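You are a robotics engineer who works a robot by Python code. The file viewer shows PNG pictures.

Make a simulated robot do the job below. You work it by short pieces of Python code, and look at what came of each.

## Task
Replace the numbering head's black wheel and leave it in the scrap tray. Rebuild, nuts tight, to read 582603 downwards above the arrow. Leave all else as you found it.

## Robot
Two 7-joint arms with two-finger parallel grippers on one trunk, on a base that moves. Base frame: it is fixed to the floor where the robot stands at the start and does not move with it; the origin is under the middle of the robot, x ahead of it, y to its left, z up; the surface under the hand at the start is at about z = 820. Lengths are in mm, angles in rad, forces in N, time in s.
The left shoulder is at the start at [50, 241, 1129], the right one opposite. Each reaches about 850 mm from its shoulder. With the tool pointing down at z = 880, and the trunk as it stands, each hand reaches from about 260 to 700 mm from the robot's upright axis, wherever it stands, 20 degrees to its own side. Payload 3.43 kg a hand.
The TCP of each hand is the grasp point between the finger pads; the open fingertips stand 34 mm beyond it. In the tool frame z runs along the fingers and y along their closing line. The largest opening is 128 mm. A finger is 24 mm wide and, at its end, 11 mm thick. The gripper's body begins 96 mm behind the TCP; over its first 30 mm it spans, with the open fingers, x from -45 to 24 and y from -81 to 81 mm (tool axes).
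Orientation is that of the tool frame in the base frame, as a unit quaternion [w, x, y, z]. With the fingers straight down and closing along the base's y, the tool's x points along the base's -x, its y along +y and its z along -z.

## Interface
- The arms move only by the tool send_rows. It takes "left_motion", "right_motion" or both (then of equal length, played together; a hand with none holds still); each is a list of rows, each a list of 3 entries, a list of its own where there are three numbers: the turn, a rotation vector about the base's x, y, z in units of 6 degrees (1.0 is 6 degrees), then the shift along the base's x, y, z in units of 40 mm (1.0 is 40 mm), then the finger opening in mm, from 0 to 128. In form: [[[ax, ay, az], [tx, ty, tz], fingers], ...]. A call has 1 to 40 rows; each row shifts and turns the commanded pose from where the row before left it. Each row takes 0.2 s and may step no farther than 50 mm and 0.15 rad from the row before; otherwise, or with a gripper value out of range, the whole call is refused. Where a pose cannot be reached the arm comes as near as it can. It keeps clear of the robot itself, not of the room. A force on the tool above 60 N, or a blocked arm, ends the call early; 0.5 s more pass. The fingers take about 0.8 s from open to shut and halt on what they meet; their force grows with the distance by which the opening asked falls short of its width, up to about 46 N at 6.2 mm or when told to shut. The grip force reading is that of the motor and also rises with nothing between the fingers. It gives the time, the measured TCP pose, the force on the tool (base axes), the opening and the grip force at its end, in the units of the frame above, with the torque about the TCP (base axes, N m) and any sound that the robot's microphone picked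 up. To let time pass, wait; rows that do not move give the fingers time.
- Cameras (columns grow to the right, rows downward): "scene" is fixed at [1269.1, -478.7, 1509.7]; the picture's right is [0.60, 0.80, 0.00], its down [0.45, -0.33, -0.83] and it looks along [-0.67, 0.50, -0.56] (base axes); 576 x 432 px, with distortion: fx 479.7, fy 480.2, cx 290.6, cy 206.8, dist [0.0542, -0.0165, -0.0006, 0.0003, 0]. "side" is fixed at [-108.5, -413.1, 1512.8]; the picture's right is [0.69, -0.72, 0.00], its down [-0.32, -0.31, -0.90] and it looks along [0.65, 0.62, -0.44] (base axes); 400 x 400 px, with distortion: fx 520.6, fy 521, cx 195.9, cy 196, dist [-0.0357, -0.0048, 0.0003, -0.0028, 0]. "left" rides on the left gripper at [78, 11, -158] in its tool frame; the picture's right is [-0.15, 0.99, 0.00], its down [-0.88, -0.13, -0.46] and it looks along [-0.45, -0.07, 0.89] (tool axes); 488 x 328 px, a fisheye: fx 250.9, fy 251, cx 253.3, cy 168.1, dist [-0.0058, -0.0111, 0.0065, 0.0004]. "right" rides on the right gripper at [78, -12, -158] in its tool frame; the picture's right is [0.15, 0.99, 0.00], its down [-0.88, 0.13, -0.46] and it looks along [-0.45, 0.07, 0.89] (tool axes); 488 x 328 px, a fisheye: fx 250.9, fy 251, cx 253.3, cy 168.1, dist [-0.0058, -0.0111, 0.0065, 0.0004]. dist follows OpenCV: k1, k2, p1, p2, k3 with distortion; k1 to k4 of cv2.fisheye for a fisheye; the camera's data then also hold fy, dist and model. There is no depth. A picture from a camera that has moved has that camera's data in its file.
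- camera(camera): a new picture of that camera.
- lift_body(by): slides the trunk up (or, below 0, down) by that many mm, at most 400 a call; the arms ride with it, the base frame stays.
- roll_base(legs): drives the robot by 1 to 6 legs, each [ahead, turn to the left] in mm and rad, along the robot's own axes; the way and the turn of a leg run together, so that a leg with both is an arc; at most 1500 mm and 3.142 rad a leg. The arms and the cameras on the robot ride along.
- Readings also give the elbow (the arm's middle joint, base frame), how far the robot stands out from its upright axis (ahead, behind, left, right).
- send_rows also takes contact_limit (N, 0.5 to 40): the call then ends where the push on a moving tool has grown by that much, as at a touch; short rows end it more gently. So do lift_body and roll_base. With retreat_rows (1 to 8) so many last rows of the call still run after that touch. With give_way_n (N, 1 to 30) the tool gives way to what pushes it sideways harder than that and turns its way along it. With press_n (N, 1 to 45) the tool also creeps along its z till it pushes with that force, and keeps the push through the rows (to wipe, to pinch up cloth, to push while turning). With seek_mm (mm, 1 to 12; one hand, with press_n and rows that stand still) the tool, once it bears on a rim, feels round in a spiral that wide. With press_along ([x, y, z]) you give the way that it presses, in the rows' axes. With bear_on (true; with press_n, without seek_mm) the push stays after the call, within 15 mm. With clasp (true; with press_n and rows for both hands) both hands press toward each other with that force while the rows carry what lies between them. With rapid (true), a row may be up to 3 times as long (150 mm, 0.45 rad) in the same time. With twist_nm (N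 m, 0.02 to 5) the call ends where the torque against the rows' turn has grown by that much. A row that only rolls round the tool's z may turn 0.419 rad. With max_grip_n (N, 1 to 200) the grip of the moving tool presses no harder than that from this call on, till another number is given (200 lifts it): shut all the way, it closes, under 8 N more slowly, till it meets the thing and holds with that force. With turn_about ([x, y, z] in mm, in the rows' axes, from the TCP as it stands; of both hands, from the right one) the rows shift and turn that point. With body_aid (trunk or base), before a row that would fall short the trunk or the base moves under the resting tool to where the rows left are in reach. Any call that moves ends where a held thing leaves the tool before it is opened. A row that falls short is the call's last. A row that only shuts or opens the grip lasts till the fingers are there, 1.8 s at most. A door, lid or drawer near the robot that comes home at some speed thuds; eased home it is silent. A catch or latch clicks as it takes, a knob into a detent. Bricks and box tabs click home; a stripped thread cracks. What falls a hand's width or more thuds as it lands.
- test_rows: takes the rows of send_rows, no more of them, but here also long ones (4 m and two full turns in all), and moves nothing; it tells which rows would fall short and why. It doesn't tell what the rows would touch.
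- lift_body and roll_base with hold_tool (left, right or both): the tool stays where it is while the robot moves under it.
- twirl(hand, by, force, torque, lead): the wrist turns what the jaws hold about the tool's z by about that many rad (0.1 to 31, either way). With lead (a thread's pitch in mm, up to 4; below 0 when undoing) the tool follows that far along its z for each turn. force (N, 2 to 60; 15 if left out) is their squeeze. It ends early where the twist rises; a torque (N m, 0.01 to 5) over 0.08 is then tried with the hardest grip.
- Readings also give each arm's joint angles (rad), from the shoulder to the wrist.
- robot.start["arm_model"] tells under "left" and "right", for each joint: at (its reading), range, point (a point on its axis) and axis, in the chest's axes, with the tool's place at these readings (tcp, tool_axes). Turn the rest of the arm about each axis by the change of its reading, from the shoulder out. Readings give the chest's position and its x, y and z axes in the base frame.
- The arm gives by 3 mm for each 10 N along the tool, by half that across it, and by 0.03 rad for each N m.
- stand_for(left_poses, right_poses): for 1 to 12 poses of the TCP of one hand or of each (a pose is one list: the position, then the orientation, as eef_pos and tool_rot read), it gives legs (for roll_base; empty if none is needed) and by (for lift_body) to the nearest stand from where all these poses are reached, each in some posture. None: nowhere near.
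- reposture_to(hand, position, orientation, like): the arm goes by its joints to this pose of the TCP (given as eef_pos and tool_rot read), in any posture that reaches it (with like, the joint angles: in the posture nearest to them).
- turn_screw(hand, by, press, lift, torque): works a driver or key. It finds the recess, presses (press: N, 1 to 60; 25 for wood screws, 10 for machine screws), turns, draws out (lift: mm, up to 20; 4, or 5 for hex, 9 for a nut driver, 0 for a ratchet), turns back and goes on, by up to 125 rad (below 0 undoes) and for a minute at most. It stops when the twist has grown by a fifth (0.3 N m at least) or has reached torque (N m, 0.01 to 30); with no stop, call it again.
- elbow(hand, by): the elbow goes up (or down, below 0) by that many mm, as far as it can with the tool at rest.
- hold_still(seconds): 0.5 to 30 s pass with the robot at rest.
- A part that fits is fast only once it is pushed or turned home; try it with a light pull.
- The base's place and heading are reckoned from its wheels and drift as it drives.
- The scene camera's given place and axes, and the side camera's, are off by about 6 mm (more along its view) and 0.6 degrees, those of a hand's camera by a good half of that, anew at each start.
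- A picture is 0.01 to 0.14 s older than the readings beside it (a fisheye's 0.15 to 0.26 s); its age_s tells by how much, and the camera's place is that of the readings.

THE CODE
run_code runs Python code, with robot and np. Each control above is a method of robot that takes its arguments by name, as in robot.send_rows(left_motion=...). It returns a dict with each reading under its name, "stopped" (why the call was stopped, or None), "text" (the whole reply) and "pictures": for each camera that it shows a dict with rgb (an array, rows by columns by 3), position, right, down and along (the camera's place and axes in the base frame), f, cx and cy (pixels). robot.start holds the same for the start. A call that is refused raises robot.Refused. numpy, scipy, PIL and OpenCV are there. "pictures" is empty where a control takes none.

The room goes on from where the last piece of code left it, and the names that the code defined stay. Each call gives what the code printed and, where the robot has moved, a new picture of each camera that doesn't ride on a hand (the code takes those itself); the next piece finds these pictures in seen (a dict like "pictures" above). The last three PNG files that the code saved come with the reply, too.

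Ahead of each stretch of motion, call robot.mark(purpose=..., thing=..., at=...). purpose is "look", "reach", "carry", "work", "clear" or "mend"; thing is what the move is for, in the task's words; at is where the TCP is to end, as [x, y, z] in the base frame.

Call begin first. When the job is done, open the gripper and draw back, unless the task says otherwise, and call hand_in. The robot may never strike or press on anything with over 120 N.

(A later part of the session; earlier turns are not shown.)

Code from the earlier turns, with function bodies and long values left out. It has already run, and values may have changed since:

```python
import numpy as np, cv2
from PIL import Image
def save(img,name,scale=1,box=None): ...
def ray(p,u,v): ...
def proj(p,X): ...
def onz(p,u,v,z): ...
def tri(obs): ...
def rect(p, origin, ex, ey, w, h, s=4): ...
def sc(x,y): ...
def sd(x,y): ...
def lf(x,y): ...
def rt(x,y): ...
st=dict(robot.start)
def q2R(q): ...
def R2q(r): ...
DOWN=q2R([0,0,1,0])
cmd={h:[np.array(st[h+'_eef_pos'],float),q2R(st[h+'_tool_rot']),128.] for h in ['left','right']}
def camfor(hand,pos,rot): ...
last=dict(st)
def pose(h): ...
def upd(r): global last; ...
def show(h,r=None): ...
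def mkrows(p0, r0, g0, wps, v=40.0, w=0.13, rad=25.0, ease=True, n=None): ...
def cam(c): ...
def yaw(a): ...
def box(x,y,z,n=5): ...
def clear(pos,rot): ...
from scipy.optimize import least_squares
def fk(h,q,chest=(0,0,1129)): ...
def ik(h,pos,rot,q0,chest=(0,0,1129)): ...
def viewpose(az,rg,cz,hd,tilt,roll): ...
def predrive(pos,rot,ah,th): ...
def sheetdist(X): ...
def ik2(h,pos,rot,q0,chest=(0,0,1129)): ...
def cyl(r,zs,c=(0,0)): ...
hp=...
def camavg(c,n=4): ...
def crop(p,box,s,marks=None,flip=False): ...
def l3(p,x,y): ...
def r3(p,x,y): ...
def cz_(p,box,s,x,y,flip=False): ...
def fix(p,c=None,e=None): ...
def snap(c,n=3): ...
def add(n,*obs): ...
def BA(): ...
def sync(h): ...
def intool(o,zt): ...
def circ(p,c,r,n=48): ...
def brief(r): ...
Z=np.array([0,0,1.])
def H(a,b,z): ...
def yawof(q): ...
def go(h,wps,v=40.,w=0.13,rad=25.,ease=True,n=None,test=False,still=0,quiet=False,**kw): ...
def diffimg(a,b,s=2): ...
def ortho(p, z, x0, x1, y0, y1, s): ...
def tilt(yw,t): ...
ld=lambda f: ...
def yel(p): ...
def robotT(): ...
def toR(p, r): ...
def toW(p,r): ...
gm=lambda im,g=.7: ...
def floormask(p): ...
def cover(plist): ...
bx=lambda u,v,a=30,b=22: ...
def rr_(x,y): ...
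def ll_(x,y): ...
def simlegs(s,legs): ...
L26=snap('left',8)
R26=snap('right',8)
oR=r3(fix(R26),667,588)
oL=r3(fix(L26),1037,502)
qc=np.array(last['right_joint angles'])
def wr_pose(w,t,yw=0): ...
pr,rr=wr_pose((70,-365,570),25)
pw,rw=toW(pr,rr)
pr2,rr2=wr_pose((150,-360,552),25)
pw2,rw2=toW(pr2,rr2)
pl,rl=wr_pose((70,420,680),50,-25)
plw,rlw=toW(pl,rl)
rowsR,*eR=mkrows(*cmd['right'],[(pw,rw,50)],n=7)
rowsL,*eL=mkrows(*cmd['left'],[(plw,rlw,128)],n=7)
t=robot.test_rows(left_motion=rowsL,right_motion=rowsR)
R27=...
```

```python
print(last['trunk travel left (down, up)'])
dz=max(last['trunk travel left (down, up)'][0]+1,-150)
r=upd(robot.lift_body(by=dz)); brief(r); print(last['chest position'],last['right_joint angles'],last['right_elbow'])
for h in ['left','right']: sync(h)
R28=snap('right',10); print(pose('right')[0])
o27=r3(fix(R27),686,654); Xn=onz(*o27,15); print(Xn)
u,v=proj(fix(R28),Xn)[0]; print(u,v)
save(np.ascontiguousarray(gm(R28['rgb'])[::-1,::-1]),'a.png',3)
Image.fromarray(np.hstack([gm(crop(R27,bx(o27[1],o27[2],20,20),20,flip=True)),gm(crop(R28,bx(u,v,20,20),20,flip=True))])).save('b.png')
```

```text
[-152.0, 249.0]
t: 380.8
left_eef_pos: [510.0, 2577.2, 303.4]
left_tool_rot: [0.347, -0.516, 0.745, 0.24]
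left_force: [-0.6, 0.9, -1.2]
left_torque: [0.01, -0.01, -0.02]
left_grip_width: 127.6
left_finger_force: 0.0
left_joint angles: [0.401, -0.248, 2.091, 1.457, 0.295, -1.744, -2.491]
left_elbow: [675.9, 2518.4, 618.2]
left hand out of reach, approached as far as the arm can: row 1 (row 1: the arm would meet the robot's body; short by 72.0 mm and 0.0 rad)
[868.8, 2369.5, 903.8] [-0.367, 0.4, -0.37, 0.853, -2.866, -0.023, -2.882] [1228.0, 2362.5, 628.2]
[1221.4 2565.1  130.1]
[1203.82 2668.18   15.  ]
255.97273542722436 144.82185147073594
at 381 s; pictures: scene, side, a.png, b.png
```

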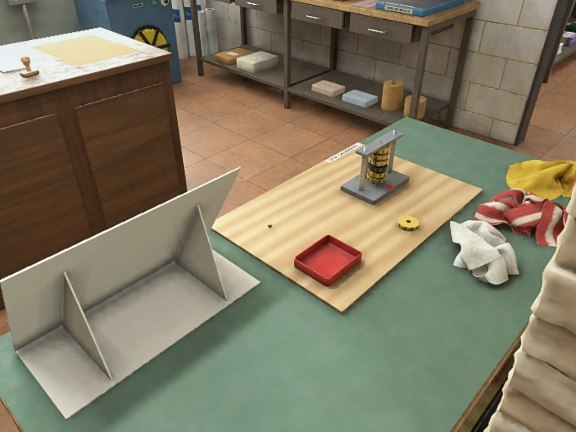

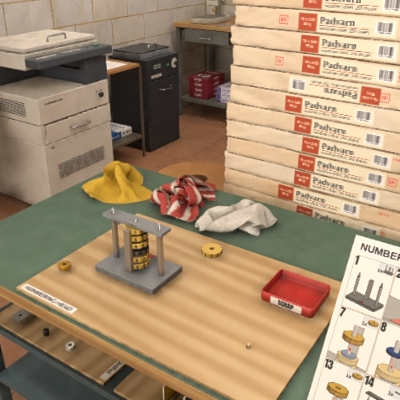

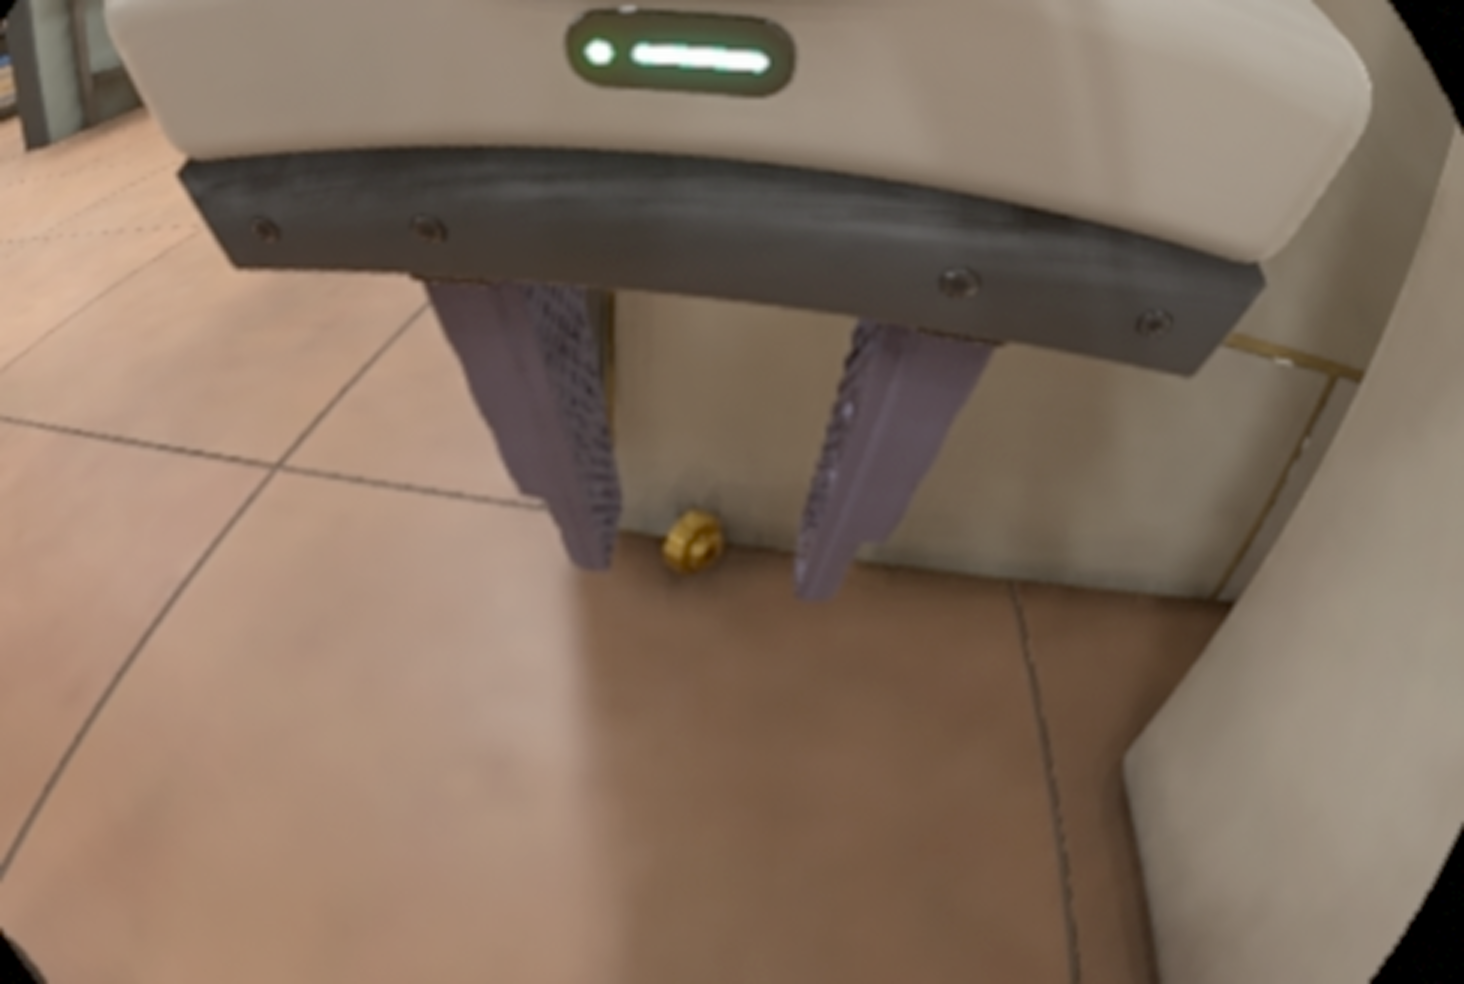

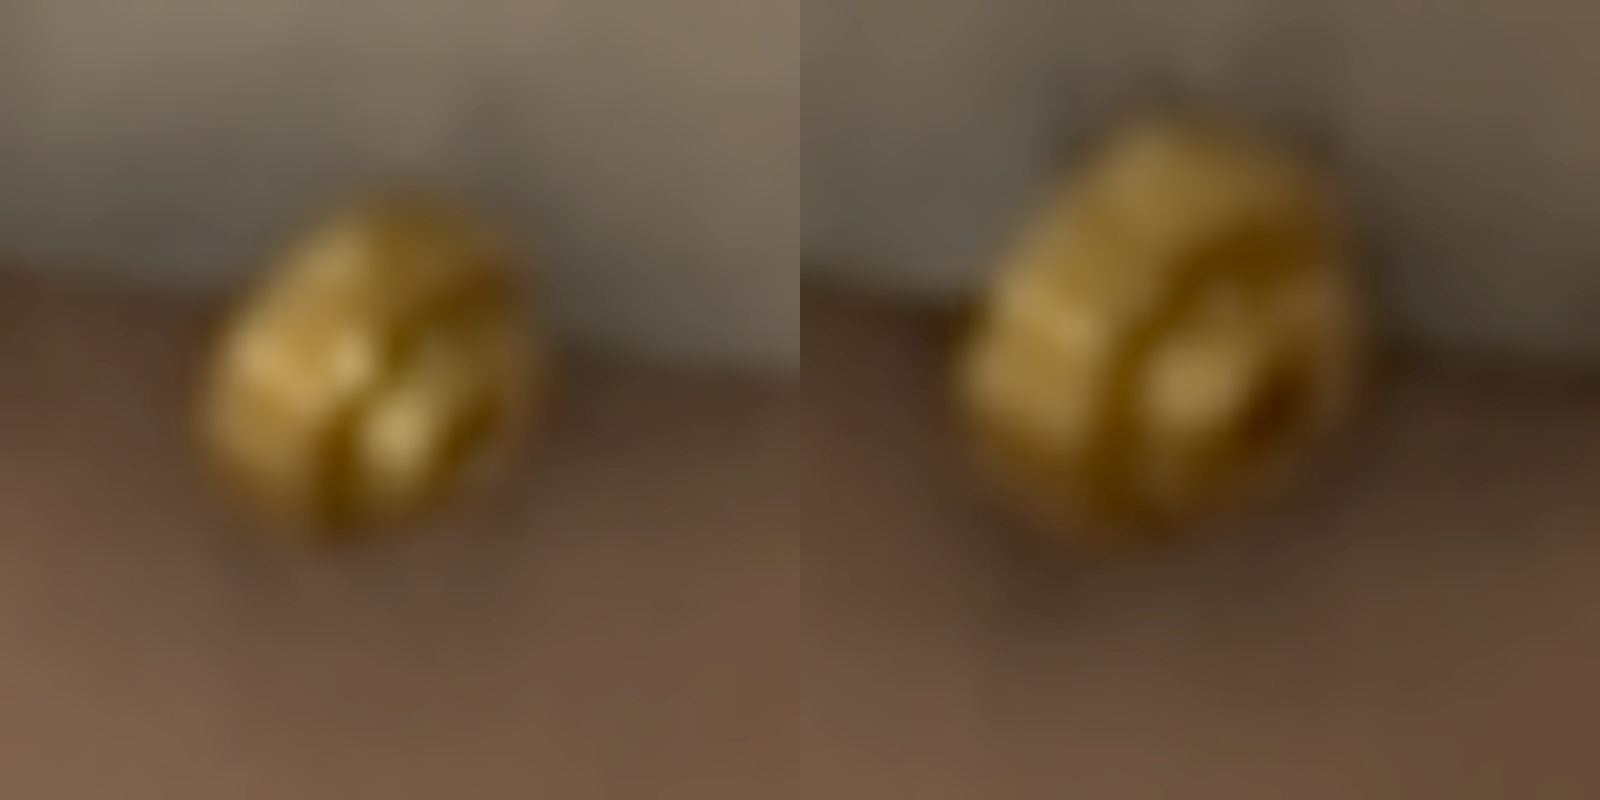

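```python
def nutpts(c,ax):
    ax=np.array(ax,float); ax/=np.linalg.norm(ax); e1=np.cross(ax,[0,0,1.]) if abs(ax[2])<.9 else np.array([1.,0,0]); e1/=np.linalg.norm(e1); e2=np.cross(ax,e1)
    t=np.linspace(0,2*np.pi,24,endpoint=False)[:,None]; ring=np.cos(t)*e1+np.sin(t)*e2
    return np.vstack([c-5*ax+14.8*ring,c+5*ax+14.8*ring,(c+9.5*ax+8*ring)[::2],(c+9.5*ax+4*ring)[::3]])
b27=bx(o27[1],o27[2],20,20); b28=bx(u,v,20,20)
print(tri([cz_(fix(R27),b27,20,368,368,True),cz_(fix(R28),b28,20,358,332,True)]), onz(*cz_(fix(R28),b28,20,358,332,True),14.7),onz(*cz_(fix(R27),b27,20,368,368,True),14.7))
print('hole',onz(*cz_(fix(R28),b28,20,480,415,True),14.7),onz(*cz_(fix(R27),b27,20,470,432,True),14.7))
for xy in [(630,535),(740,547),(900,567),(1100,592)]: print('wall',onz(*r3(fix(R28),*xy),0))
for xy in [(580,640),(611,642),(630,639),(800,662),(1000,682)]: print('wall27',onz(*r3(fix(R27),*xy),0))
cn=onz(*cz_(fix(R28),b28,20,350,328,True),14.7); axn=onz(*cz_(fix(R28),b28,20,480,415,True),14.7)-cn; print(cn,axn,np.degrees(np.arctan2(axn[1],axn[0])))
Image.fromarray(np.hstack([gm(crop(fix(R27),b27,20,nutpts(cn,axn),flip=True)),gm(crop(fix(R28),b28,20,nutpts(cn,axn),flip=True))])).save('b.png')
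qc=np.array(last['left_joint angles']); qS=np.array(st['left_joint angles'])
for s in np.linspace(0,1,9):
    p,r_,pts=fk('left',qc+(qS-qc)*s); X=np.vstack([p+r_.apply(hp),pts[3]])
    print(p.round(),X[:,0].max().round(),X[:,1].max().round(),X[:,1].min().round(),(X[:,2].min()-225).round())
print(toR(np.array([-33,2596,0.]),DOWN)[0],toR(cn,DOWN)[0])
```

```text
(array([1203.97, 2662.28,   24.15]), [0.1, 0.1]) [1202.13 2672.24   14.7 ] [1202.84 2669.7    14.7 ]
hole [1211.72 2666.57   14.7 ] [1211.88 2665.54   14.7 ]
wall [1169.59 2683.83    0.  ]
wall [1222.34 2690.12    0.  ]
wall [1300.41 2696.4     0.  ]
wall [1409.76 2702.97    0.  ]
wall27 [1143.49 2673.42    0.  ]
wall27 [1160.3  2676.92    0.  ]
wall27 [1169.74 2681.89    0.  ]
wall27 [1263.54 2689.72    0.  ]
wall27 [1379.98 2698.88    0.  ]
[1201.52 2672.48   14.7 ] [10.2  -5.91  0.  ] -30.11516676765836
[233. 342. 529.] 273.0 481.0 182.0 273.0
[246. 554. 624.] 284.0 648.0 281.0 364.0
[262. 690. 775.] 299.0 766.0 375.0 516.0
[294. 740. 937.] 332.0 817.0 455.0 677.0
[ 339.  718. 1065.] 379.0 806.0 514.0 755.0
[ 386.  652. 1141.] 426.0 754.0 546.0 844.0
[ 419.  573. 1166.] 456.0 681.0 494.0 903.0
[ 433.  501. 1156.] 469.0 602.0 420.0 895.0
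[ 431.  444. 1134.] 483.0 525.0 363.0 875.0
[293.32 882.33 225.2 ] [ 277.24 -354.45  239.9 ]
at 381 s; pictures: b.png
```

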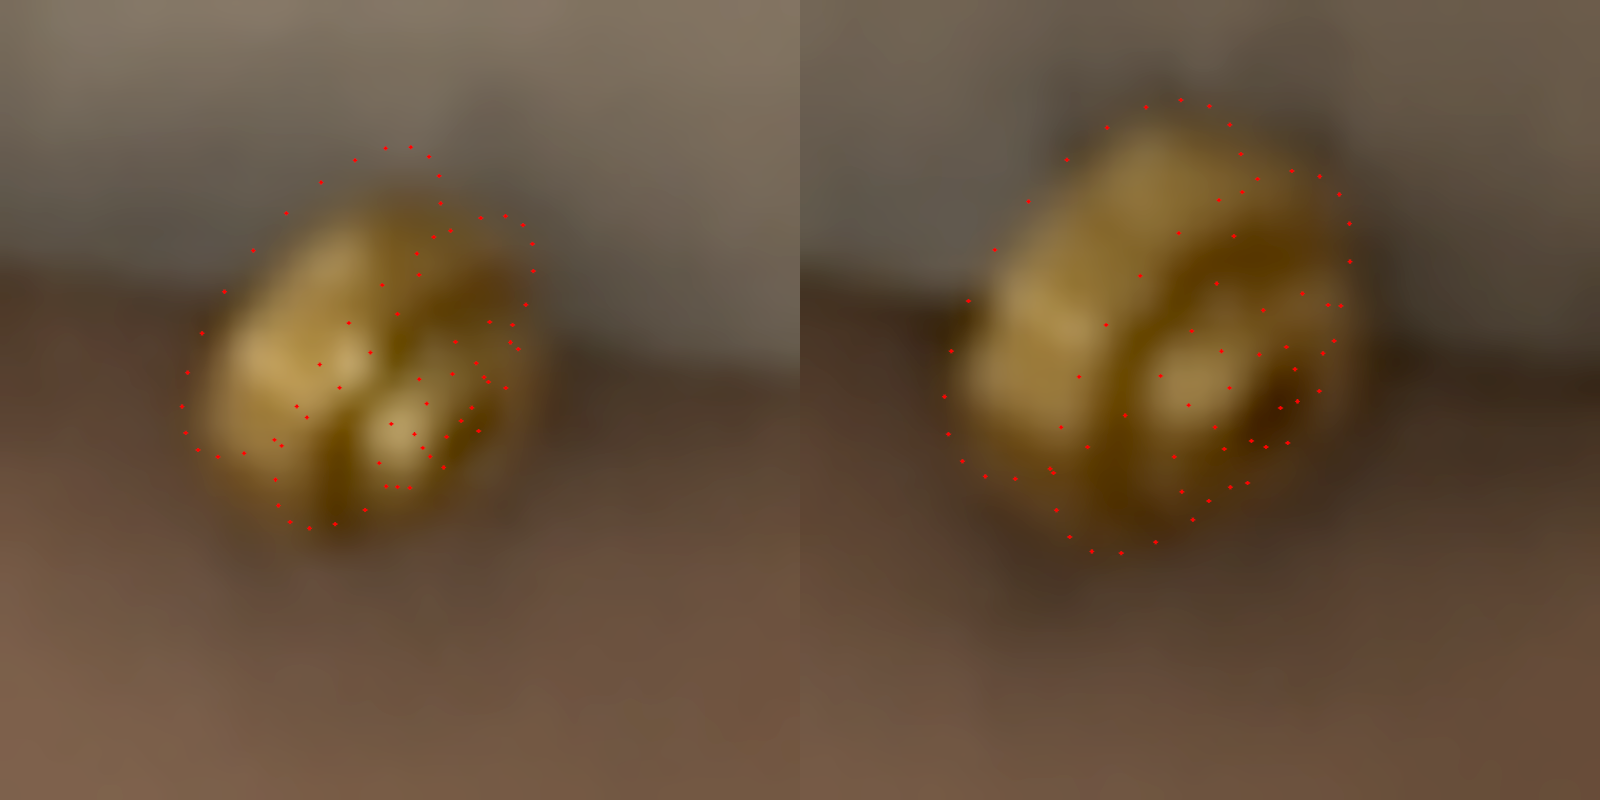

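```python
qc=np.array(last['left_joint angles'])
qT=np.array([0.2,0.45,0.5,1.9,1.3,-1.6,-2.0]); ok=True
for s in np.linspace(0,1,7):
    p,r_,pts=fk('left',qc+(qT-qc)*s); X=np.vstack([p+r_.apply(hp),pts[3]])
    print(p.round(),pts[3].round(),X[:,0].max().round(),X[:,1].max().round(),X[:,1].min().round(),(X[:,2].min()-225).round()); ok&=X[:,1].max()<740
if ok:
    p,r_,_=fk('left',qT); plw,rlw=toW(p,r_)
    robot.mark(purpose='mend',thing='dropped right nut',at=[1202,2660,40])
    r=upd(robot.reposture_to(hand='left',position=plw.tolist(),orientation=R2q(rlw),like=qT.tolist()))
    r=upd(robot.lift_body(by=last['trunk travel left (down, up)'][0]+1)); brief(r); print(last['chest position'],last['stands out'])
    for h in ['left','right']: sync(h)
    R29=snap('right',8); print(pose('right')[0],proj(fix(R29),cn))
    save(np.ascontiguousarray(gm(R29['rgb'])[::-1,::-1]),'a.png',3)
```

```text
[233. 342. 529.] [160. 182. 844.] 273.0 481.0 182.0 273.0
[289. 459. 596.] [157. 220. 838.] 330.0 575.0 220.0 335.0
[352. 529. 689.] [152. 256. 836.] 394.0 630.0 256.0 426.0
[415. 543. 787.] [146. 291. 838.] 457.0 661.0 291.0 523.0
[467. 505. 867.] [139. 325. 843.] 508.0 649.0 325.0 605.0
[496. 426. 916.] [131. 356. 852.] 538.0 598.0 356.0 627.0
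[492. 329. 929.] [122. 385. 863.] 532.0 547.0 297.0 638.0
t: 386.2
left_eef_pos: [503.5, 2835.4, 632.6]
left_tool_rot: [0.259, 0.156, 0.845, 0.441]
left_force: [-0.4, -0.1, 0.4]
left_torque: [0.0, 0.02, 0.01]
left_grip_width: 127.6
left_finger_force: 0.0
left_joint angles: [-0.103, 1.054, 0.223, 1.899, 1.766, -0.946, -1.969]
left_elbow: [353.7, 2383.6, 675.6]
[869.3, 2370.3, 830.0] [561.0, 280.0, 578.0, 431.0]
[1220.9 2564.1   58.5] [[252.67 193.79]]
at 386 s; pictures: scene, side, a.png
```

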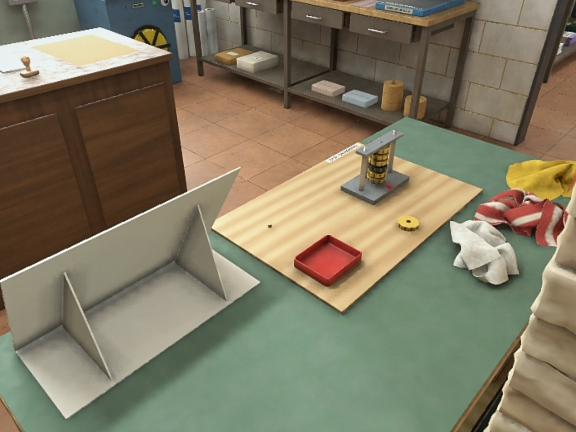

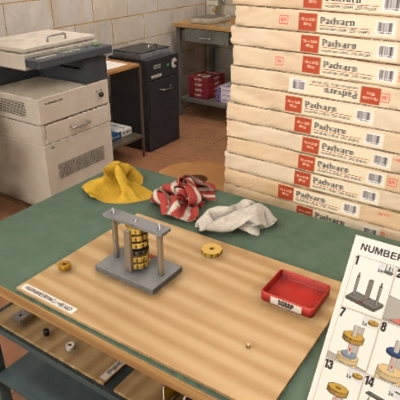

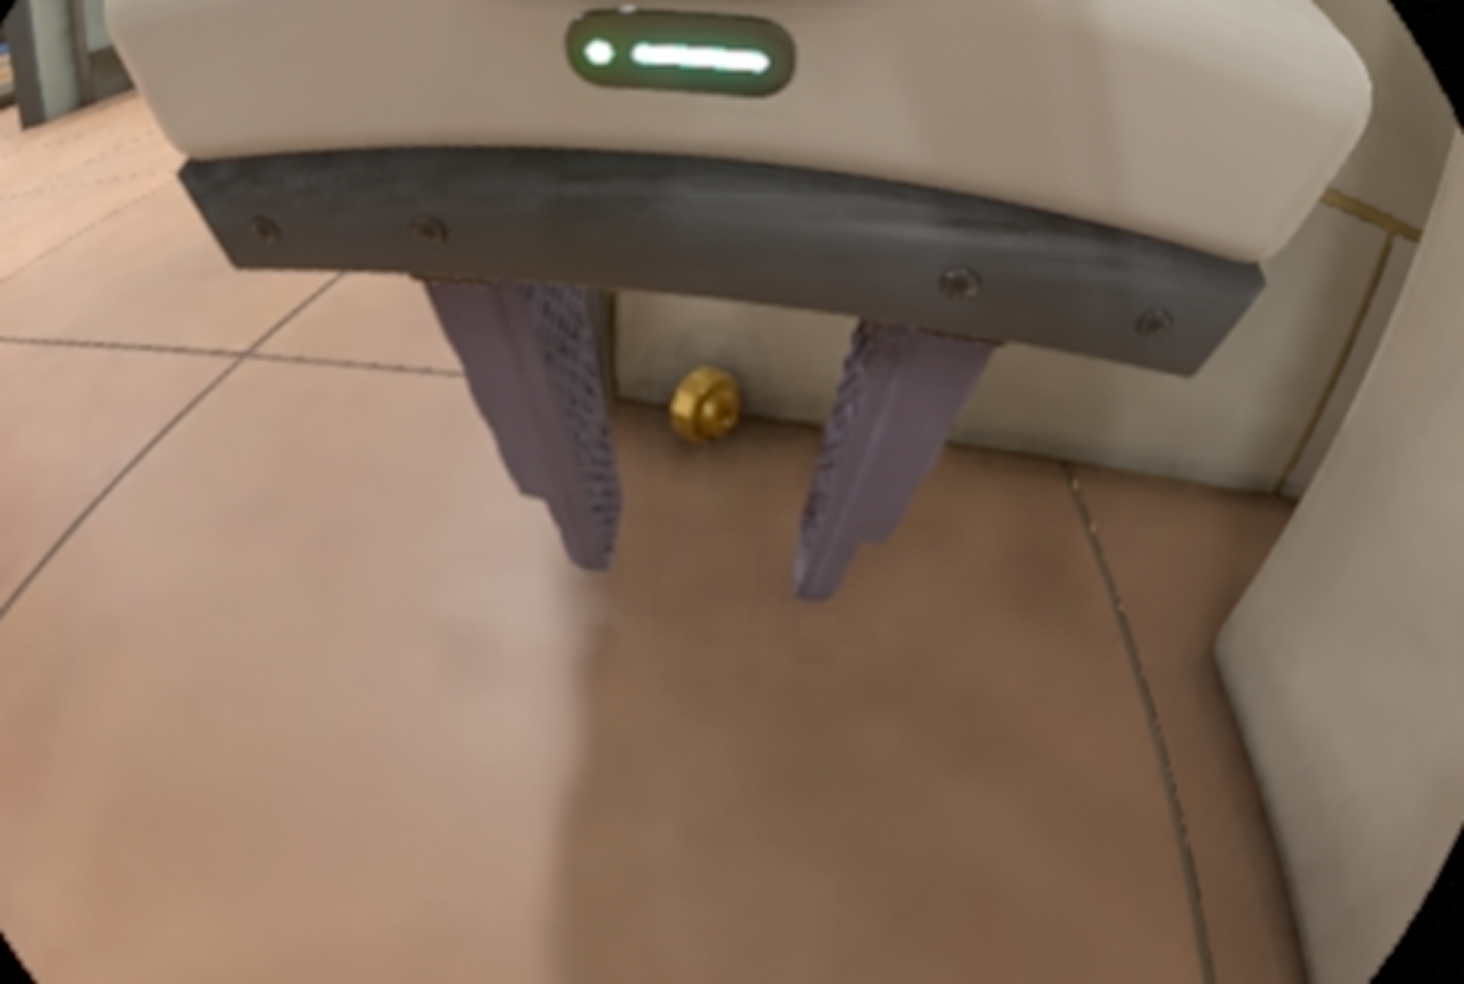

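```python
print(onz(*r3(fix(R29),704,404),14.7),[onz(*r3(fix(R29),*xy),0) for xy in [(630,402),(780,420),(1000,455)]])
print(tri([r3(fix(R29),704,404),cz_(fix(R28),b28,20,355,332,True),cz_(fix(R27),b27,20,368,368,True)]))
HD=94.0; Fw=np.array([np.cos(np.radians(HD)),np.sin(np.radians(HD)),0]); Rt=np.array([Fw[1],-Fw[0],0])
rg=tilt(HD,22); tipto=lambda tip,r_:np.array(tip)-r_.apply([0,0,34])
tip=np.array([1203.0,2668.0,8.0])
wp=[(tipto(tip-30*Fw+6*Z,rg),rg,44),(tipto(tip,rg),rg,44)]
t=go('right',wp,test=True,v=10)
if 'every row is in reach' in t['text']:
    go('right',wp,v=10,rad=10,contact_limit=5,still=1)
    R30=snap('right',8); print(last['right_joint angles'])
    save(np.ascontiguousarray(gm(R30['rgb'])[::-1,::-1]),'a.png',9,(175,125,305,225))
```

```text
[1202.02 2670.08   14.7 ] [array([1167.88, 2685.  ,    0.  ]), array([1231.07, 2690.46,    0.  ]), array([1326.73, 2694.69,    0.  ])]
(array([1202.43, 2669.71,   15.57]), [0.6, 1.1, 0.7])
11 every row is in reach
right t 391.0 pos [1206.2 2654.3   38.6] rot [ 17.82 -16.91  92.7 ] F [-0.4, 0.2, -0.9] T [0.0, 0.0, 0.02] w 44.4 gf 0.1 stop None
   meas-cmd [ 2.31 -0.99 -0.92]
[-0.024, 0.372, -0.644, 0.579, -2.59, 0.049, -2.96]
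at 391 s; pictures: scene, side, a.png
```

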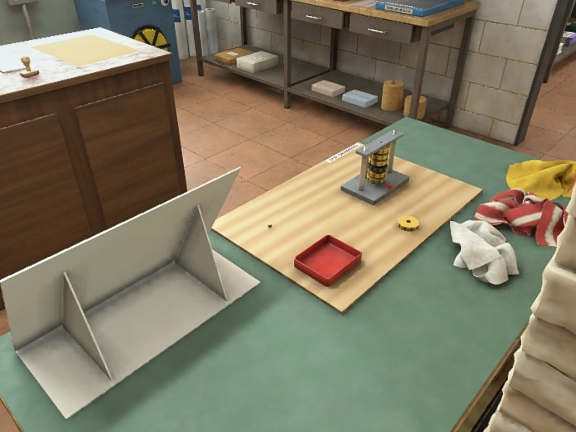

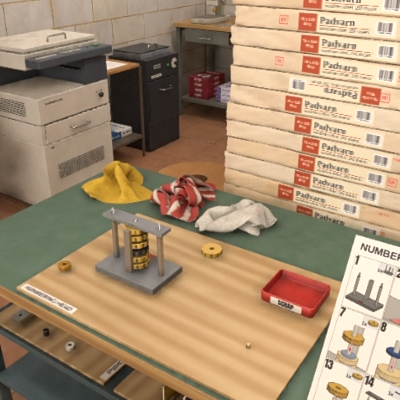

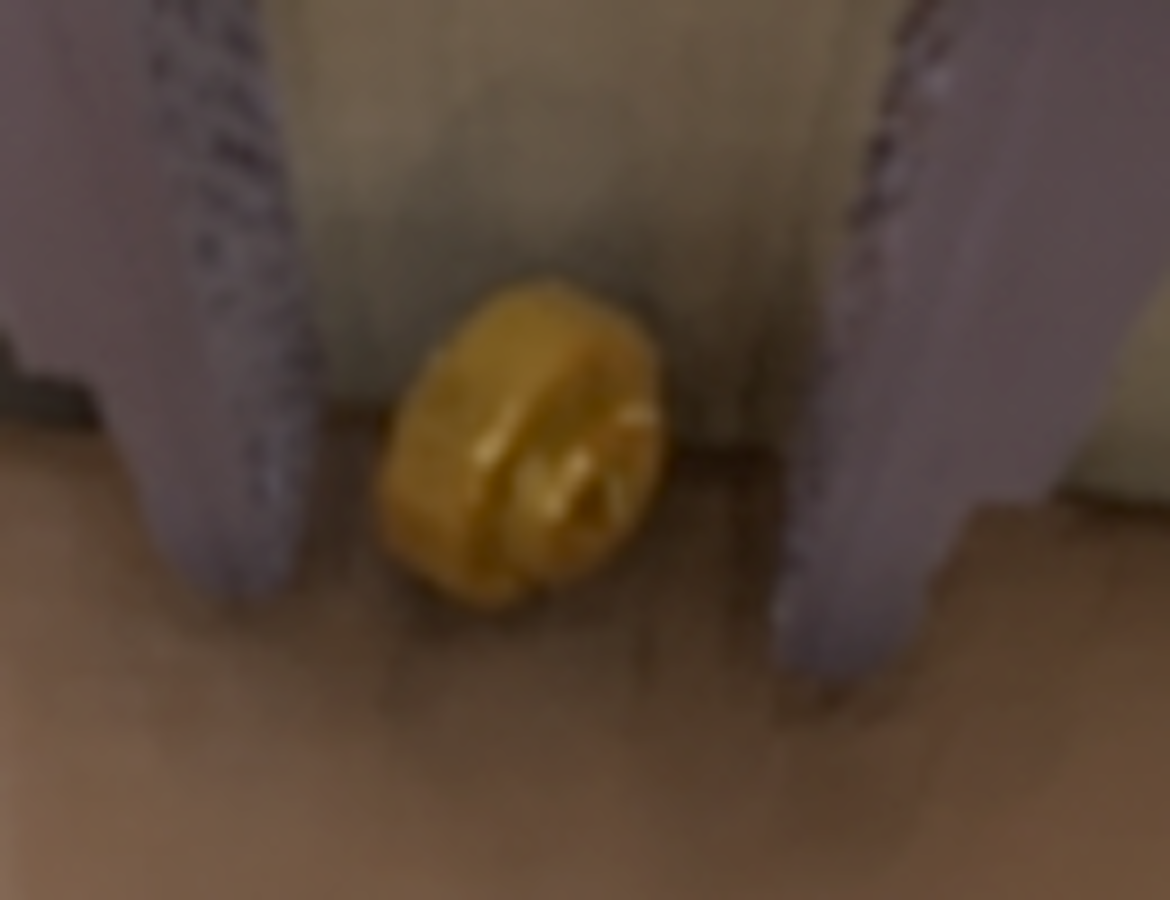

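```python
def grip(h,ws,still=3,**kw):
    r=upd(robot.send_rows(**{h+'_motion':[[[0,0,0],[0,0,0],float(w)] for w in list(ws)+[ws[-1]]*still]},**kw)); cmd[h][2]=float(ws[-1]); show(h); 
    if r.get('heard'): print('heard',r['heard'])
    return r
grip('right',np.linspace(40,12,8),still=4)
R31=snap('right',8)
save(np.ascontiguousarray(gm(R31['rgb'])[::-1,::-1]),'a.png',9,(175,125,305,225))
```

```text
right t 394.3 pos [1204.4 2656.    37.3] rot [ 17.82 -16.79  92.71] F [0.1, -0.4, -0.2] T [-0.01, -0.02, -0.01] w 14.8 gf 18.5 stop None
at 394 s; pictures: scene, side, a.png
```

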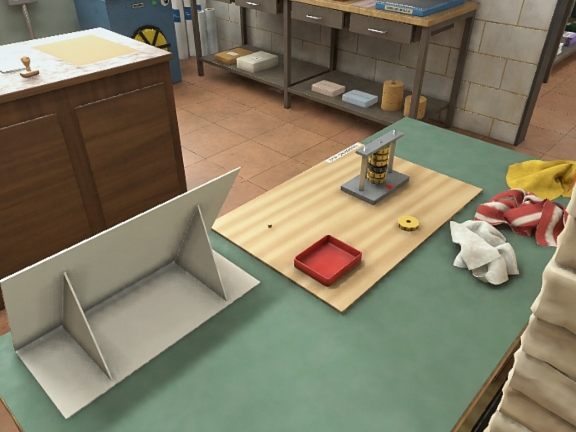

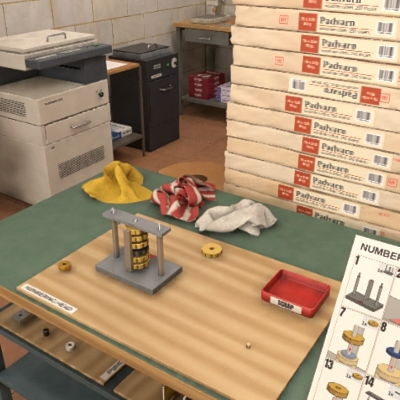

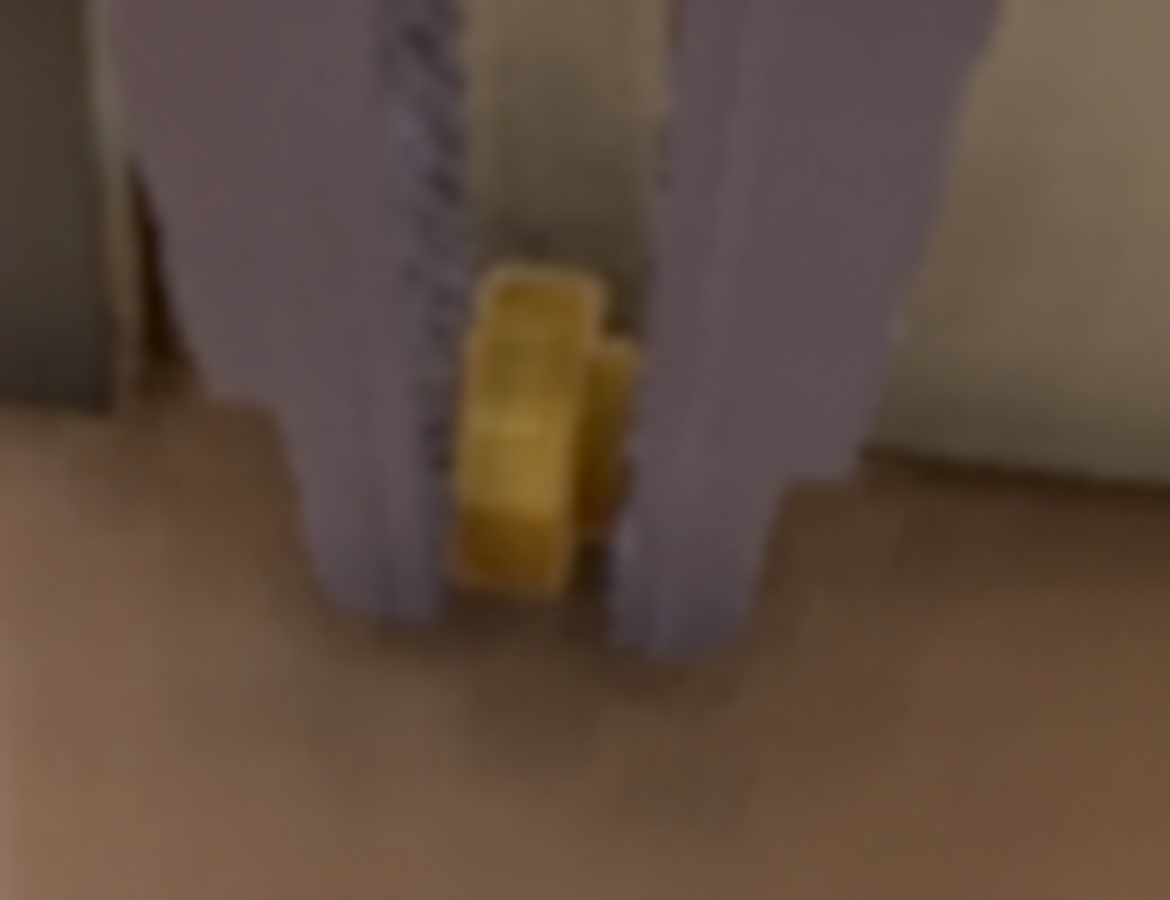

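```python
p0,q0=cmd['right'][0],cmd['right'][1]
cN=onz(*cz_(fix(R31),(175,125,305,225),9,522,432,True),14.7); print(cN)
off=pose('right')[1].inv().apply(cN-pose('right')[0]); print('nut in tool',off)
rv=tilt(HD,6)
c1=np.array([1205,2582,14.7])
at=lambda c,r_:np.array(c)-r_.apply(off)
wp=[(p0+4*Z-4*Fw,None,None),(at(c1+4*Z,rv),rv,None)]
t=go('right',wp,test=True,v=12,w=.06)
if 'every row is in reach' in t['text']:
    go('right',wp,v=12,w=.06,rad=5)
    go('right',[(at(c1-3*Z,rv),None,None)],v=1,ease=False,contact_limit=2.5)
    R32=snap('right',6); print(last['right_joint angles'])
    save(np.ascontiguousarray(gm(R32['rgb'])[::-1,::-1]),'a.png',9,(175,125,305,225))
```

```text
[1201.88 2699.76   14.7 ]
nut in tool [-32.27  -0.46  37.29]
11 every row is in reach
right t 397.2 pos [1208.7 2544.9   50.3] rot [ 4.63 -4.76 93.89] F [0.2, -0.2, -1.1] T [-0.07, 0.01, -0.03] w 14.8 gf 18.9 stop None
   meas-cmd [ 1.64 -1.16 -2.12]
right t 398.7 pos [1207.5 2546.    45.1] rot [ 4.63 -4.63 93.8 ] F [-0.1, -0.2, -0.9] T [0.0, 0.01, -0.03] w 14.8 gf 18.3 stop None
   meas-cmd [ 0.44 -0.06 -0.32]
[-0.211, 0.501, -0.689, 0.909, -2.716, 0.379, -2.719]
at 399 s; pictures: scene, side, a.png
```

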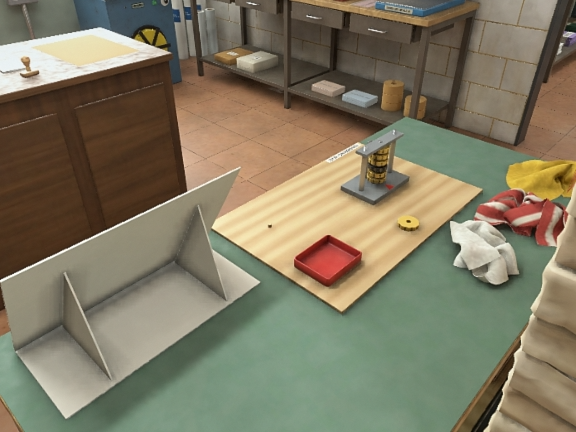

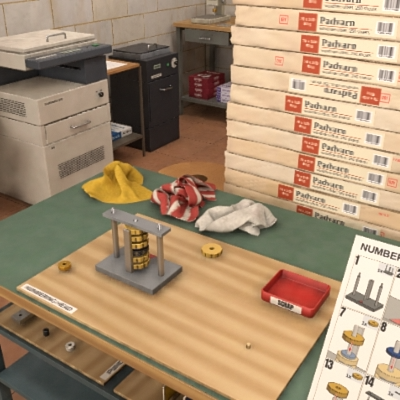

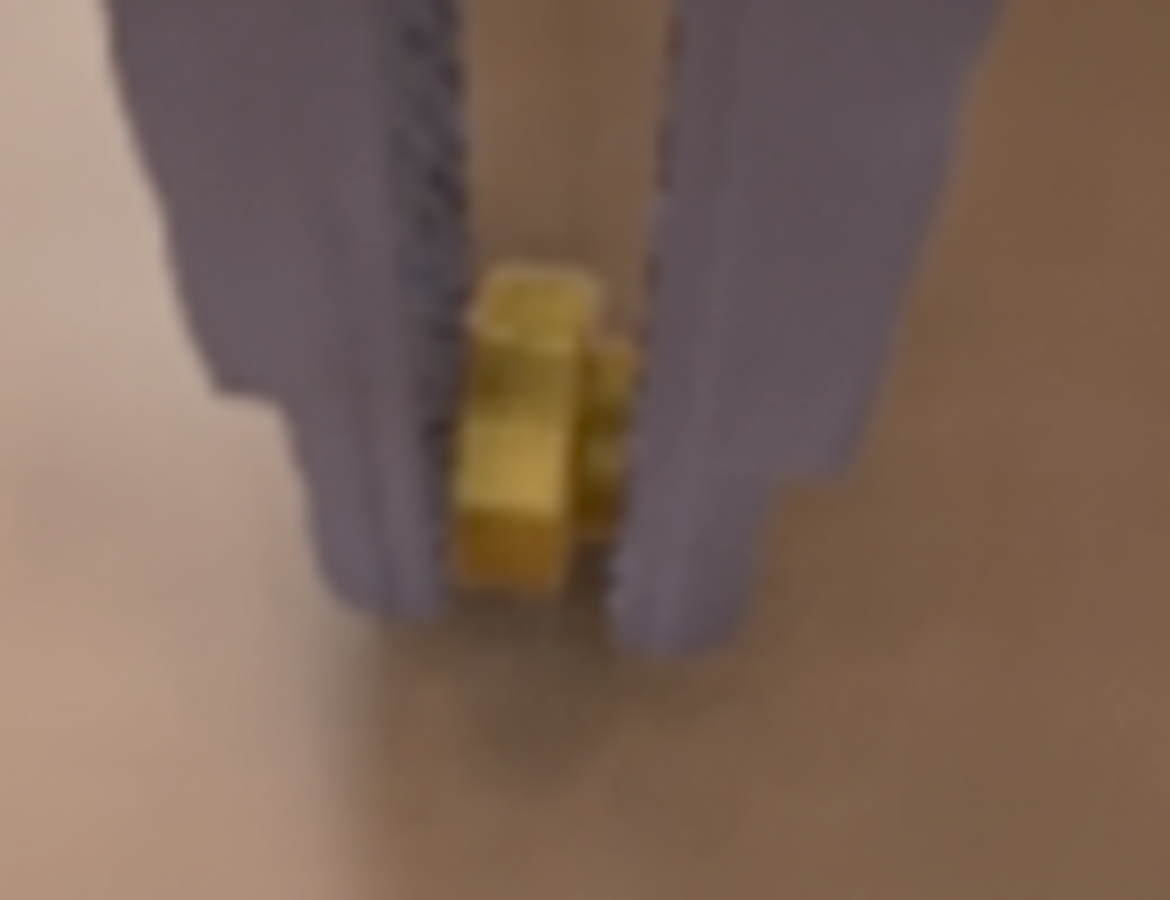

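```python
def fc(p,x,y,box=(175,125,305,225),s=9): return (p,487-(box[0]+(x+.5)/s-.5),327-(box[1]+(y+.5)/s-.5))
for zt in (22,26,30): print(intool(fc(R32,522,432),zt))
go('right',[(cmd['right'][0]-9*Z,None,None)],v=1,ease=False,contact_limit=2.5)
if last['stopped']:
    grip('right',[19,24,32,44,56],still=2)
    R33=snap('right',6)
    save(np.ascontiguousarray(gm(R33['rgb'])[::-1,::-1]),'a.png',9,(175,125,305,225))
```

```text
[-2.35  0.49 22.  ]
[-4.1   0.75 26.  ]
[-5.86  1.02 30.  ]
right t 400.1 pos [1207.4 2545.2   43.1] rot [ 4.63 -4.63 93.89] F [0.5, 0.0, 0.9] T [0.01, 0.02, 0.02] w 14.8 gf 18.3 stop stopped in row 5 (right hand): the force on the tool changed by as much as was asked; the commanded pose now lies on the row's line, as far along as the tool got
   meas-cmd [ 0.34 -0.86  0.  ]
right t 402.9 pos [1207.6 2545.1   43.1] rot [ 4.63 -4.63 93.89] F [0.1, -1.0, 1.0] T [-0.01, -0.04, 0.01] w 55.9 gf 0.0 stop None
at 403 s; pictures: scene, side, a.png
```

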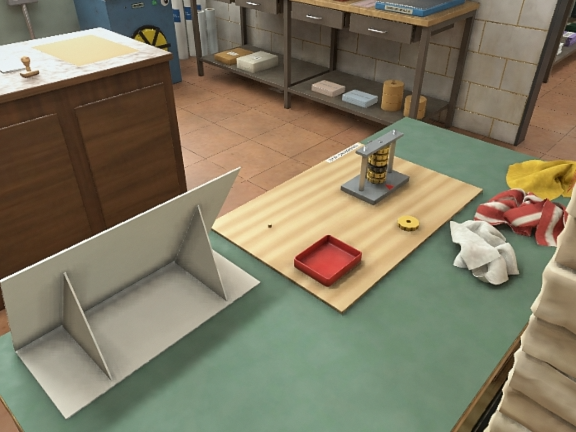

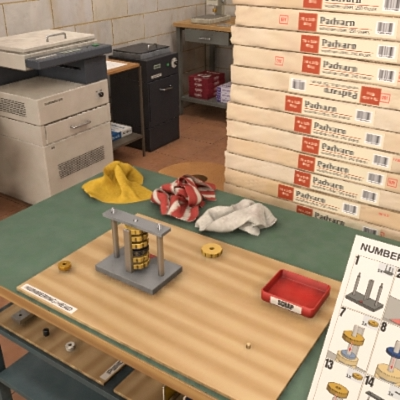

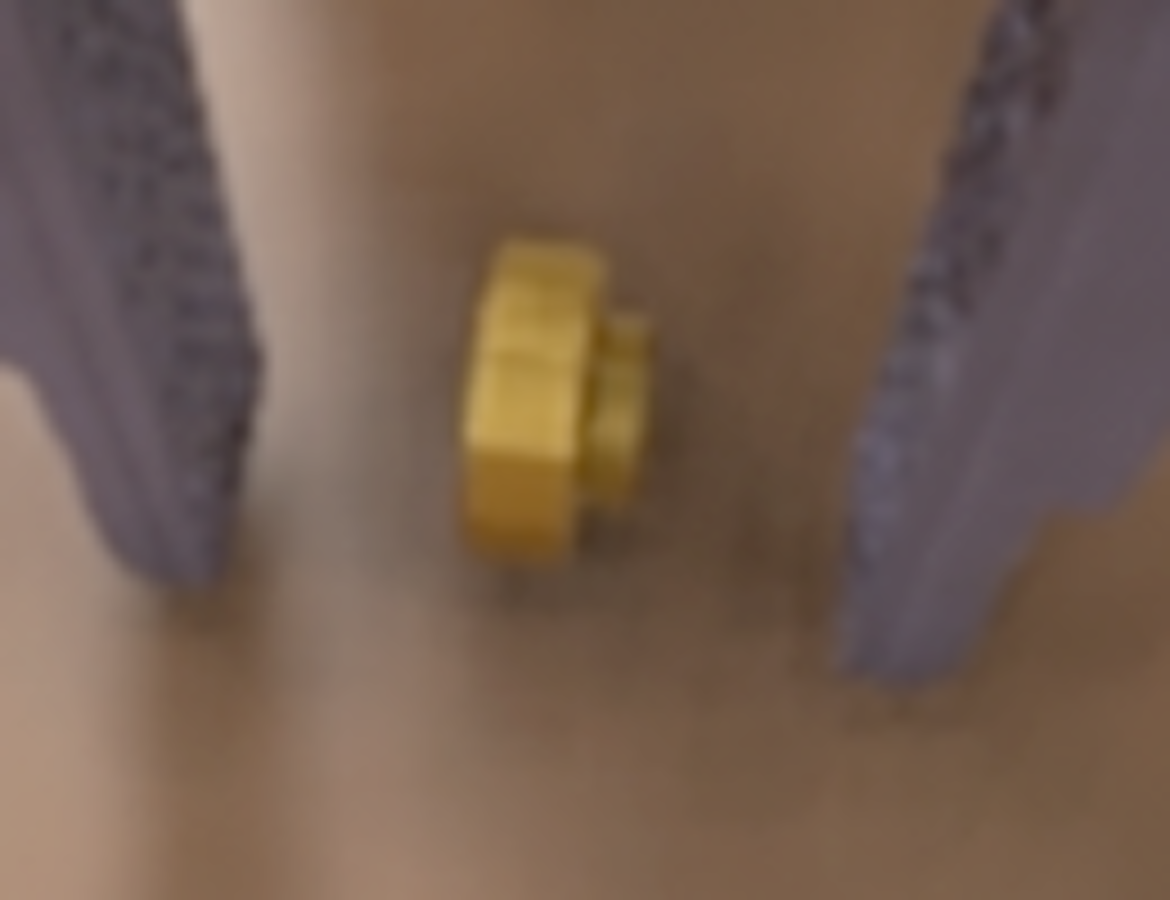

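```python
p0=cmd['right'][0].copy()
wp=[(p0+10*Z+7*Fw+12*Rt,None,56),(p0+10*Z+7*Fw+46*Rt,None,56)]
t=go('right',wp,test=True,v=5)
if 'every row is in reach' in t['text']:
    go('right',wp,v=5,rad=4,still=3,contact_limit=8)
    R34=snap('right',6)
    save(np.ascontiguousarray(gm(R34['rgb'])[::-1,::-1]),'a.png',6,(135,105,345,255))
```

```text
12 every row is in reach
right t 406.1 pos [1252.8 2556.    52.4] rot [ 4.63 -4.63 93.89] F [-0.1, -0.8, 0.0] T [0.03, 0.0, -0.02] w 55.9 gf 0.0 stop None
   meas-cmd [ 0.34 -0.26 -0.7 ]
at 406 s; pictures: scene, side, a.png
```

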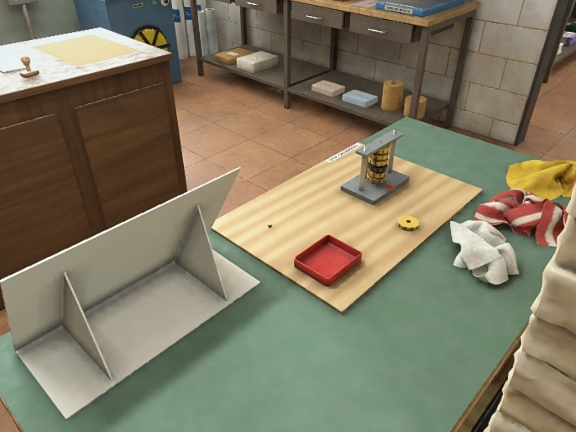

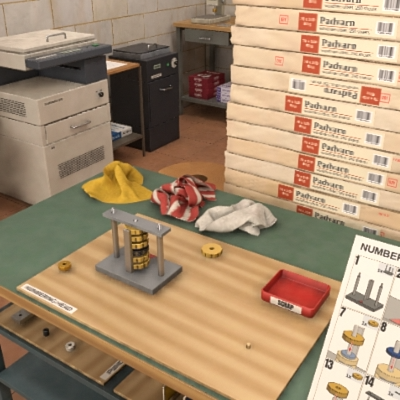

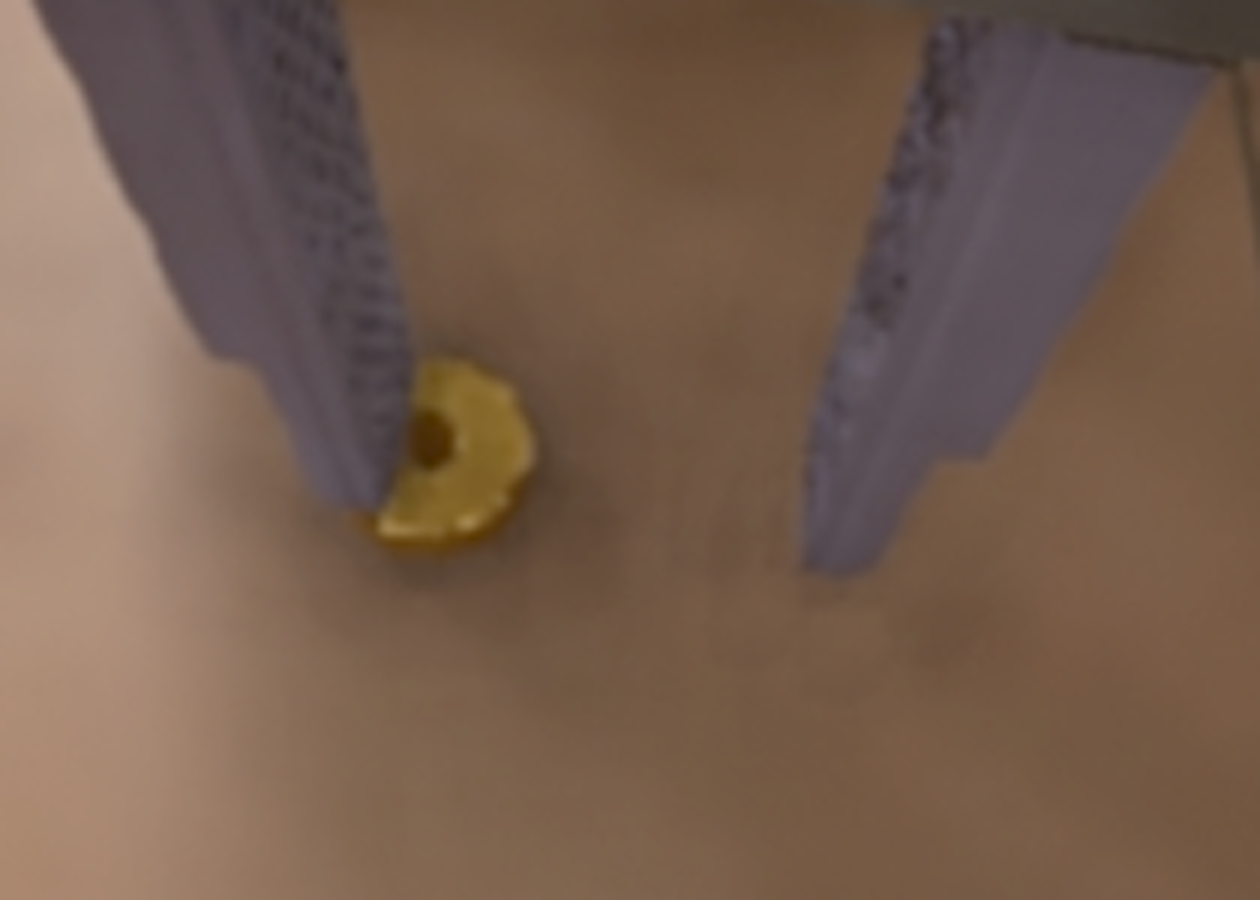

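```python
cN=onz(*fc(fix(R34),428,440,(135,105),6),15); print(cN)
def topview(p,c,half=25,s=16,hd=0):
    f=np.array([np.cos(np.radians(hd)),np.sin(np.radians(hd)),0]); rt_=np.array([f[1],-f[0],0])
    im=rect(fix(p),np.array(c)+half*f-half*rt_,rt_,-f,2*half,2*half,s).copy(); n=im.shape[0]
    cv2.drawMarker(im,(n//2,n//2),(255,0,0),0,20,1); return im
im=gm(topview(R34,cN,hd=HD))
for a in range(0,360,10):
    cv2.circle(im,(int(400+16*16.5*np.cos(np.radians(a))),int(400-16*16.5*np.sin(np.radians(a)))),2+2*(a%90==0),(0,0,255),-1)
Image.fromarray(im).save('a.png')
```

```text
[1227.95 2559.5    15.  ]
at 406 s; pictures: a.png
```

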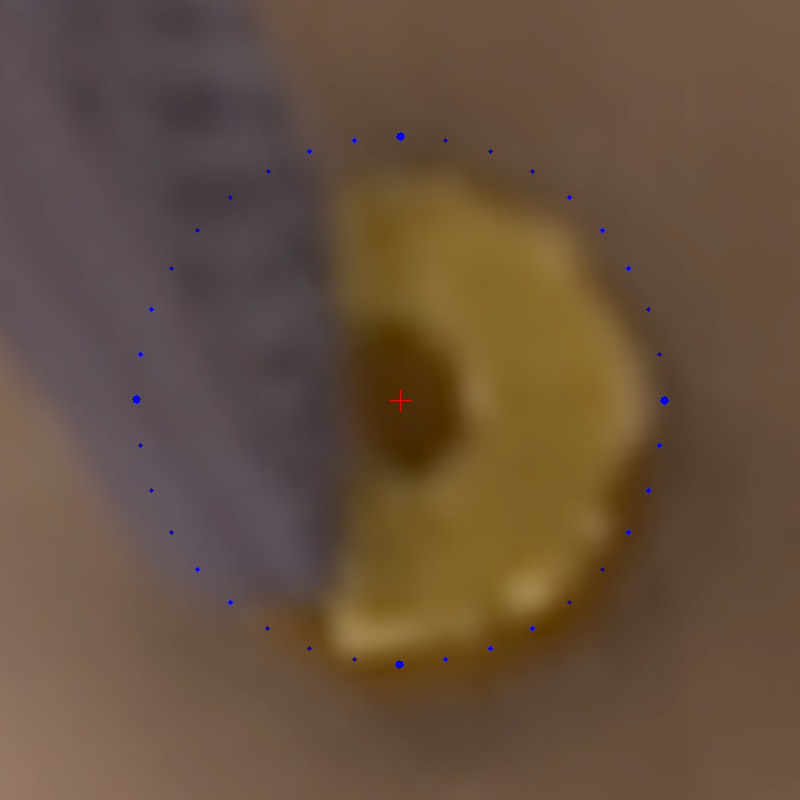

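```python
rv=tilt(HD,0); c=np.array([1228.0,2559.0,0])
wp=[(c+55*Z,rv,48),(c+38*Z,rv,44)]
t=go('right',wp,test=True,v=8,w=.05)
if 'every row is in reach' in t['text']:
    go('right',wp,v=8,w=.05,rad=3,still=1,contact_limit=5)
    R35=snap('right',6); tp=pose('right')[0]
    im=gm(topview(R35,[tp[0],tp[1],15],hd=HD))
    for a in range(0,360,10):
        cv2.circle(im,(int(400+16*16.5*np.cos(np.radians(a))),int(400-16*16.5*np.sin(np.radians(a)))),2+2*(a%90==0),(0,0,255),-1)
    Image.fromarray(im).save('a.png')
```

```text
7 every row is in reach
right t 408.2 pos [1229.2 2558.5   39.2] rot [ 0.13 -0.26 93.97] F [0.7, -0.1, -0.4] T [0.01, -0.01, 0.0] w 44.9 gf 0.0 stop None
   meas-cmd [ 1.2 -0.5  1.2]
at 408 s; pictures: scene, side, a.png
```

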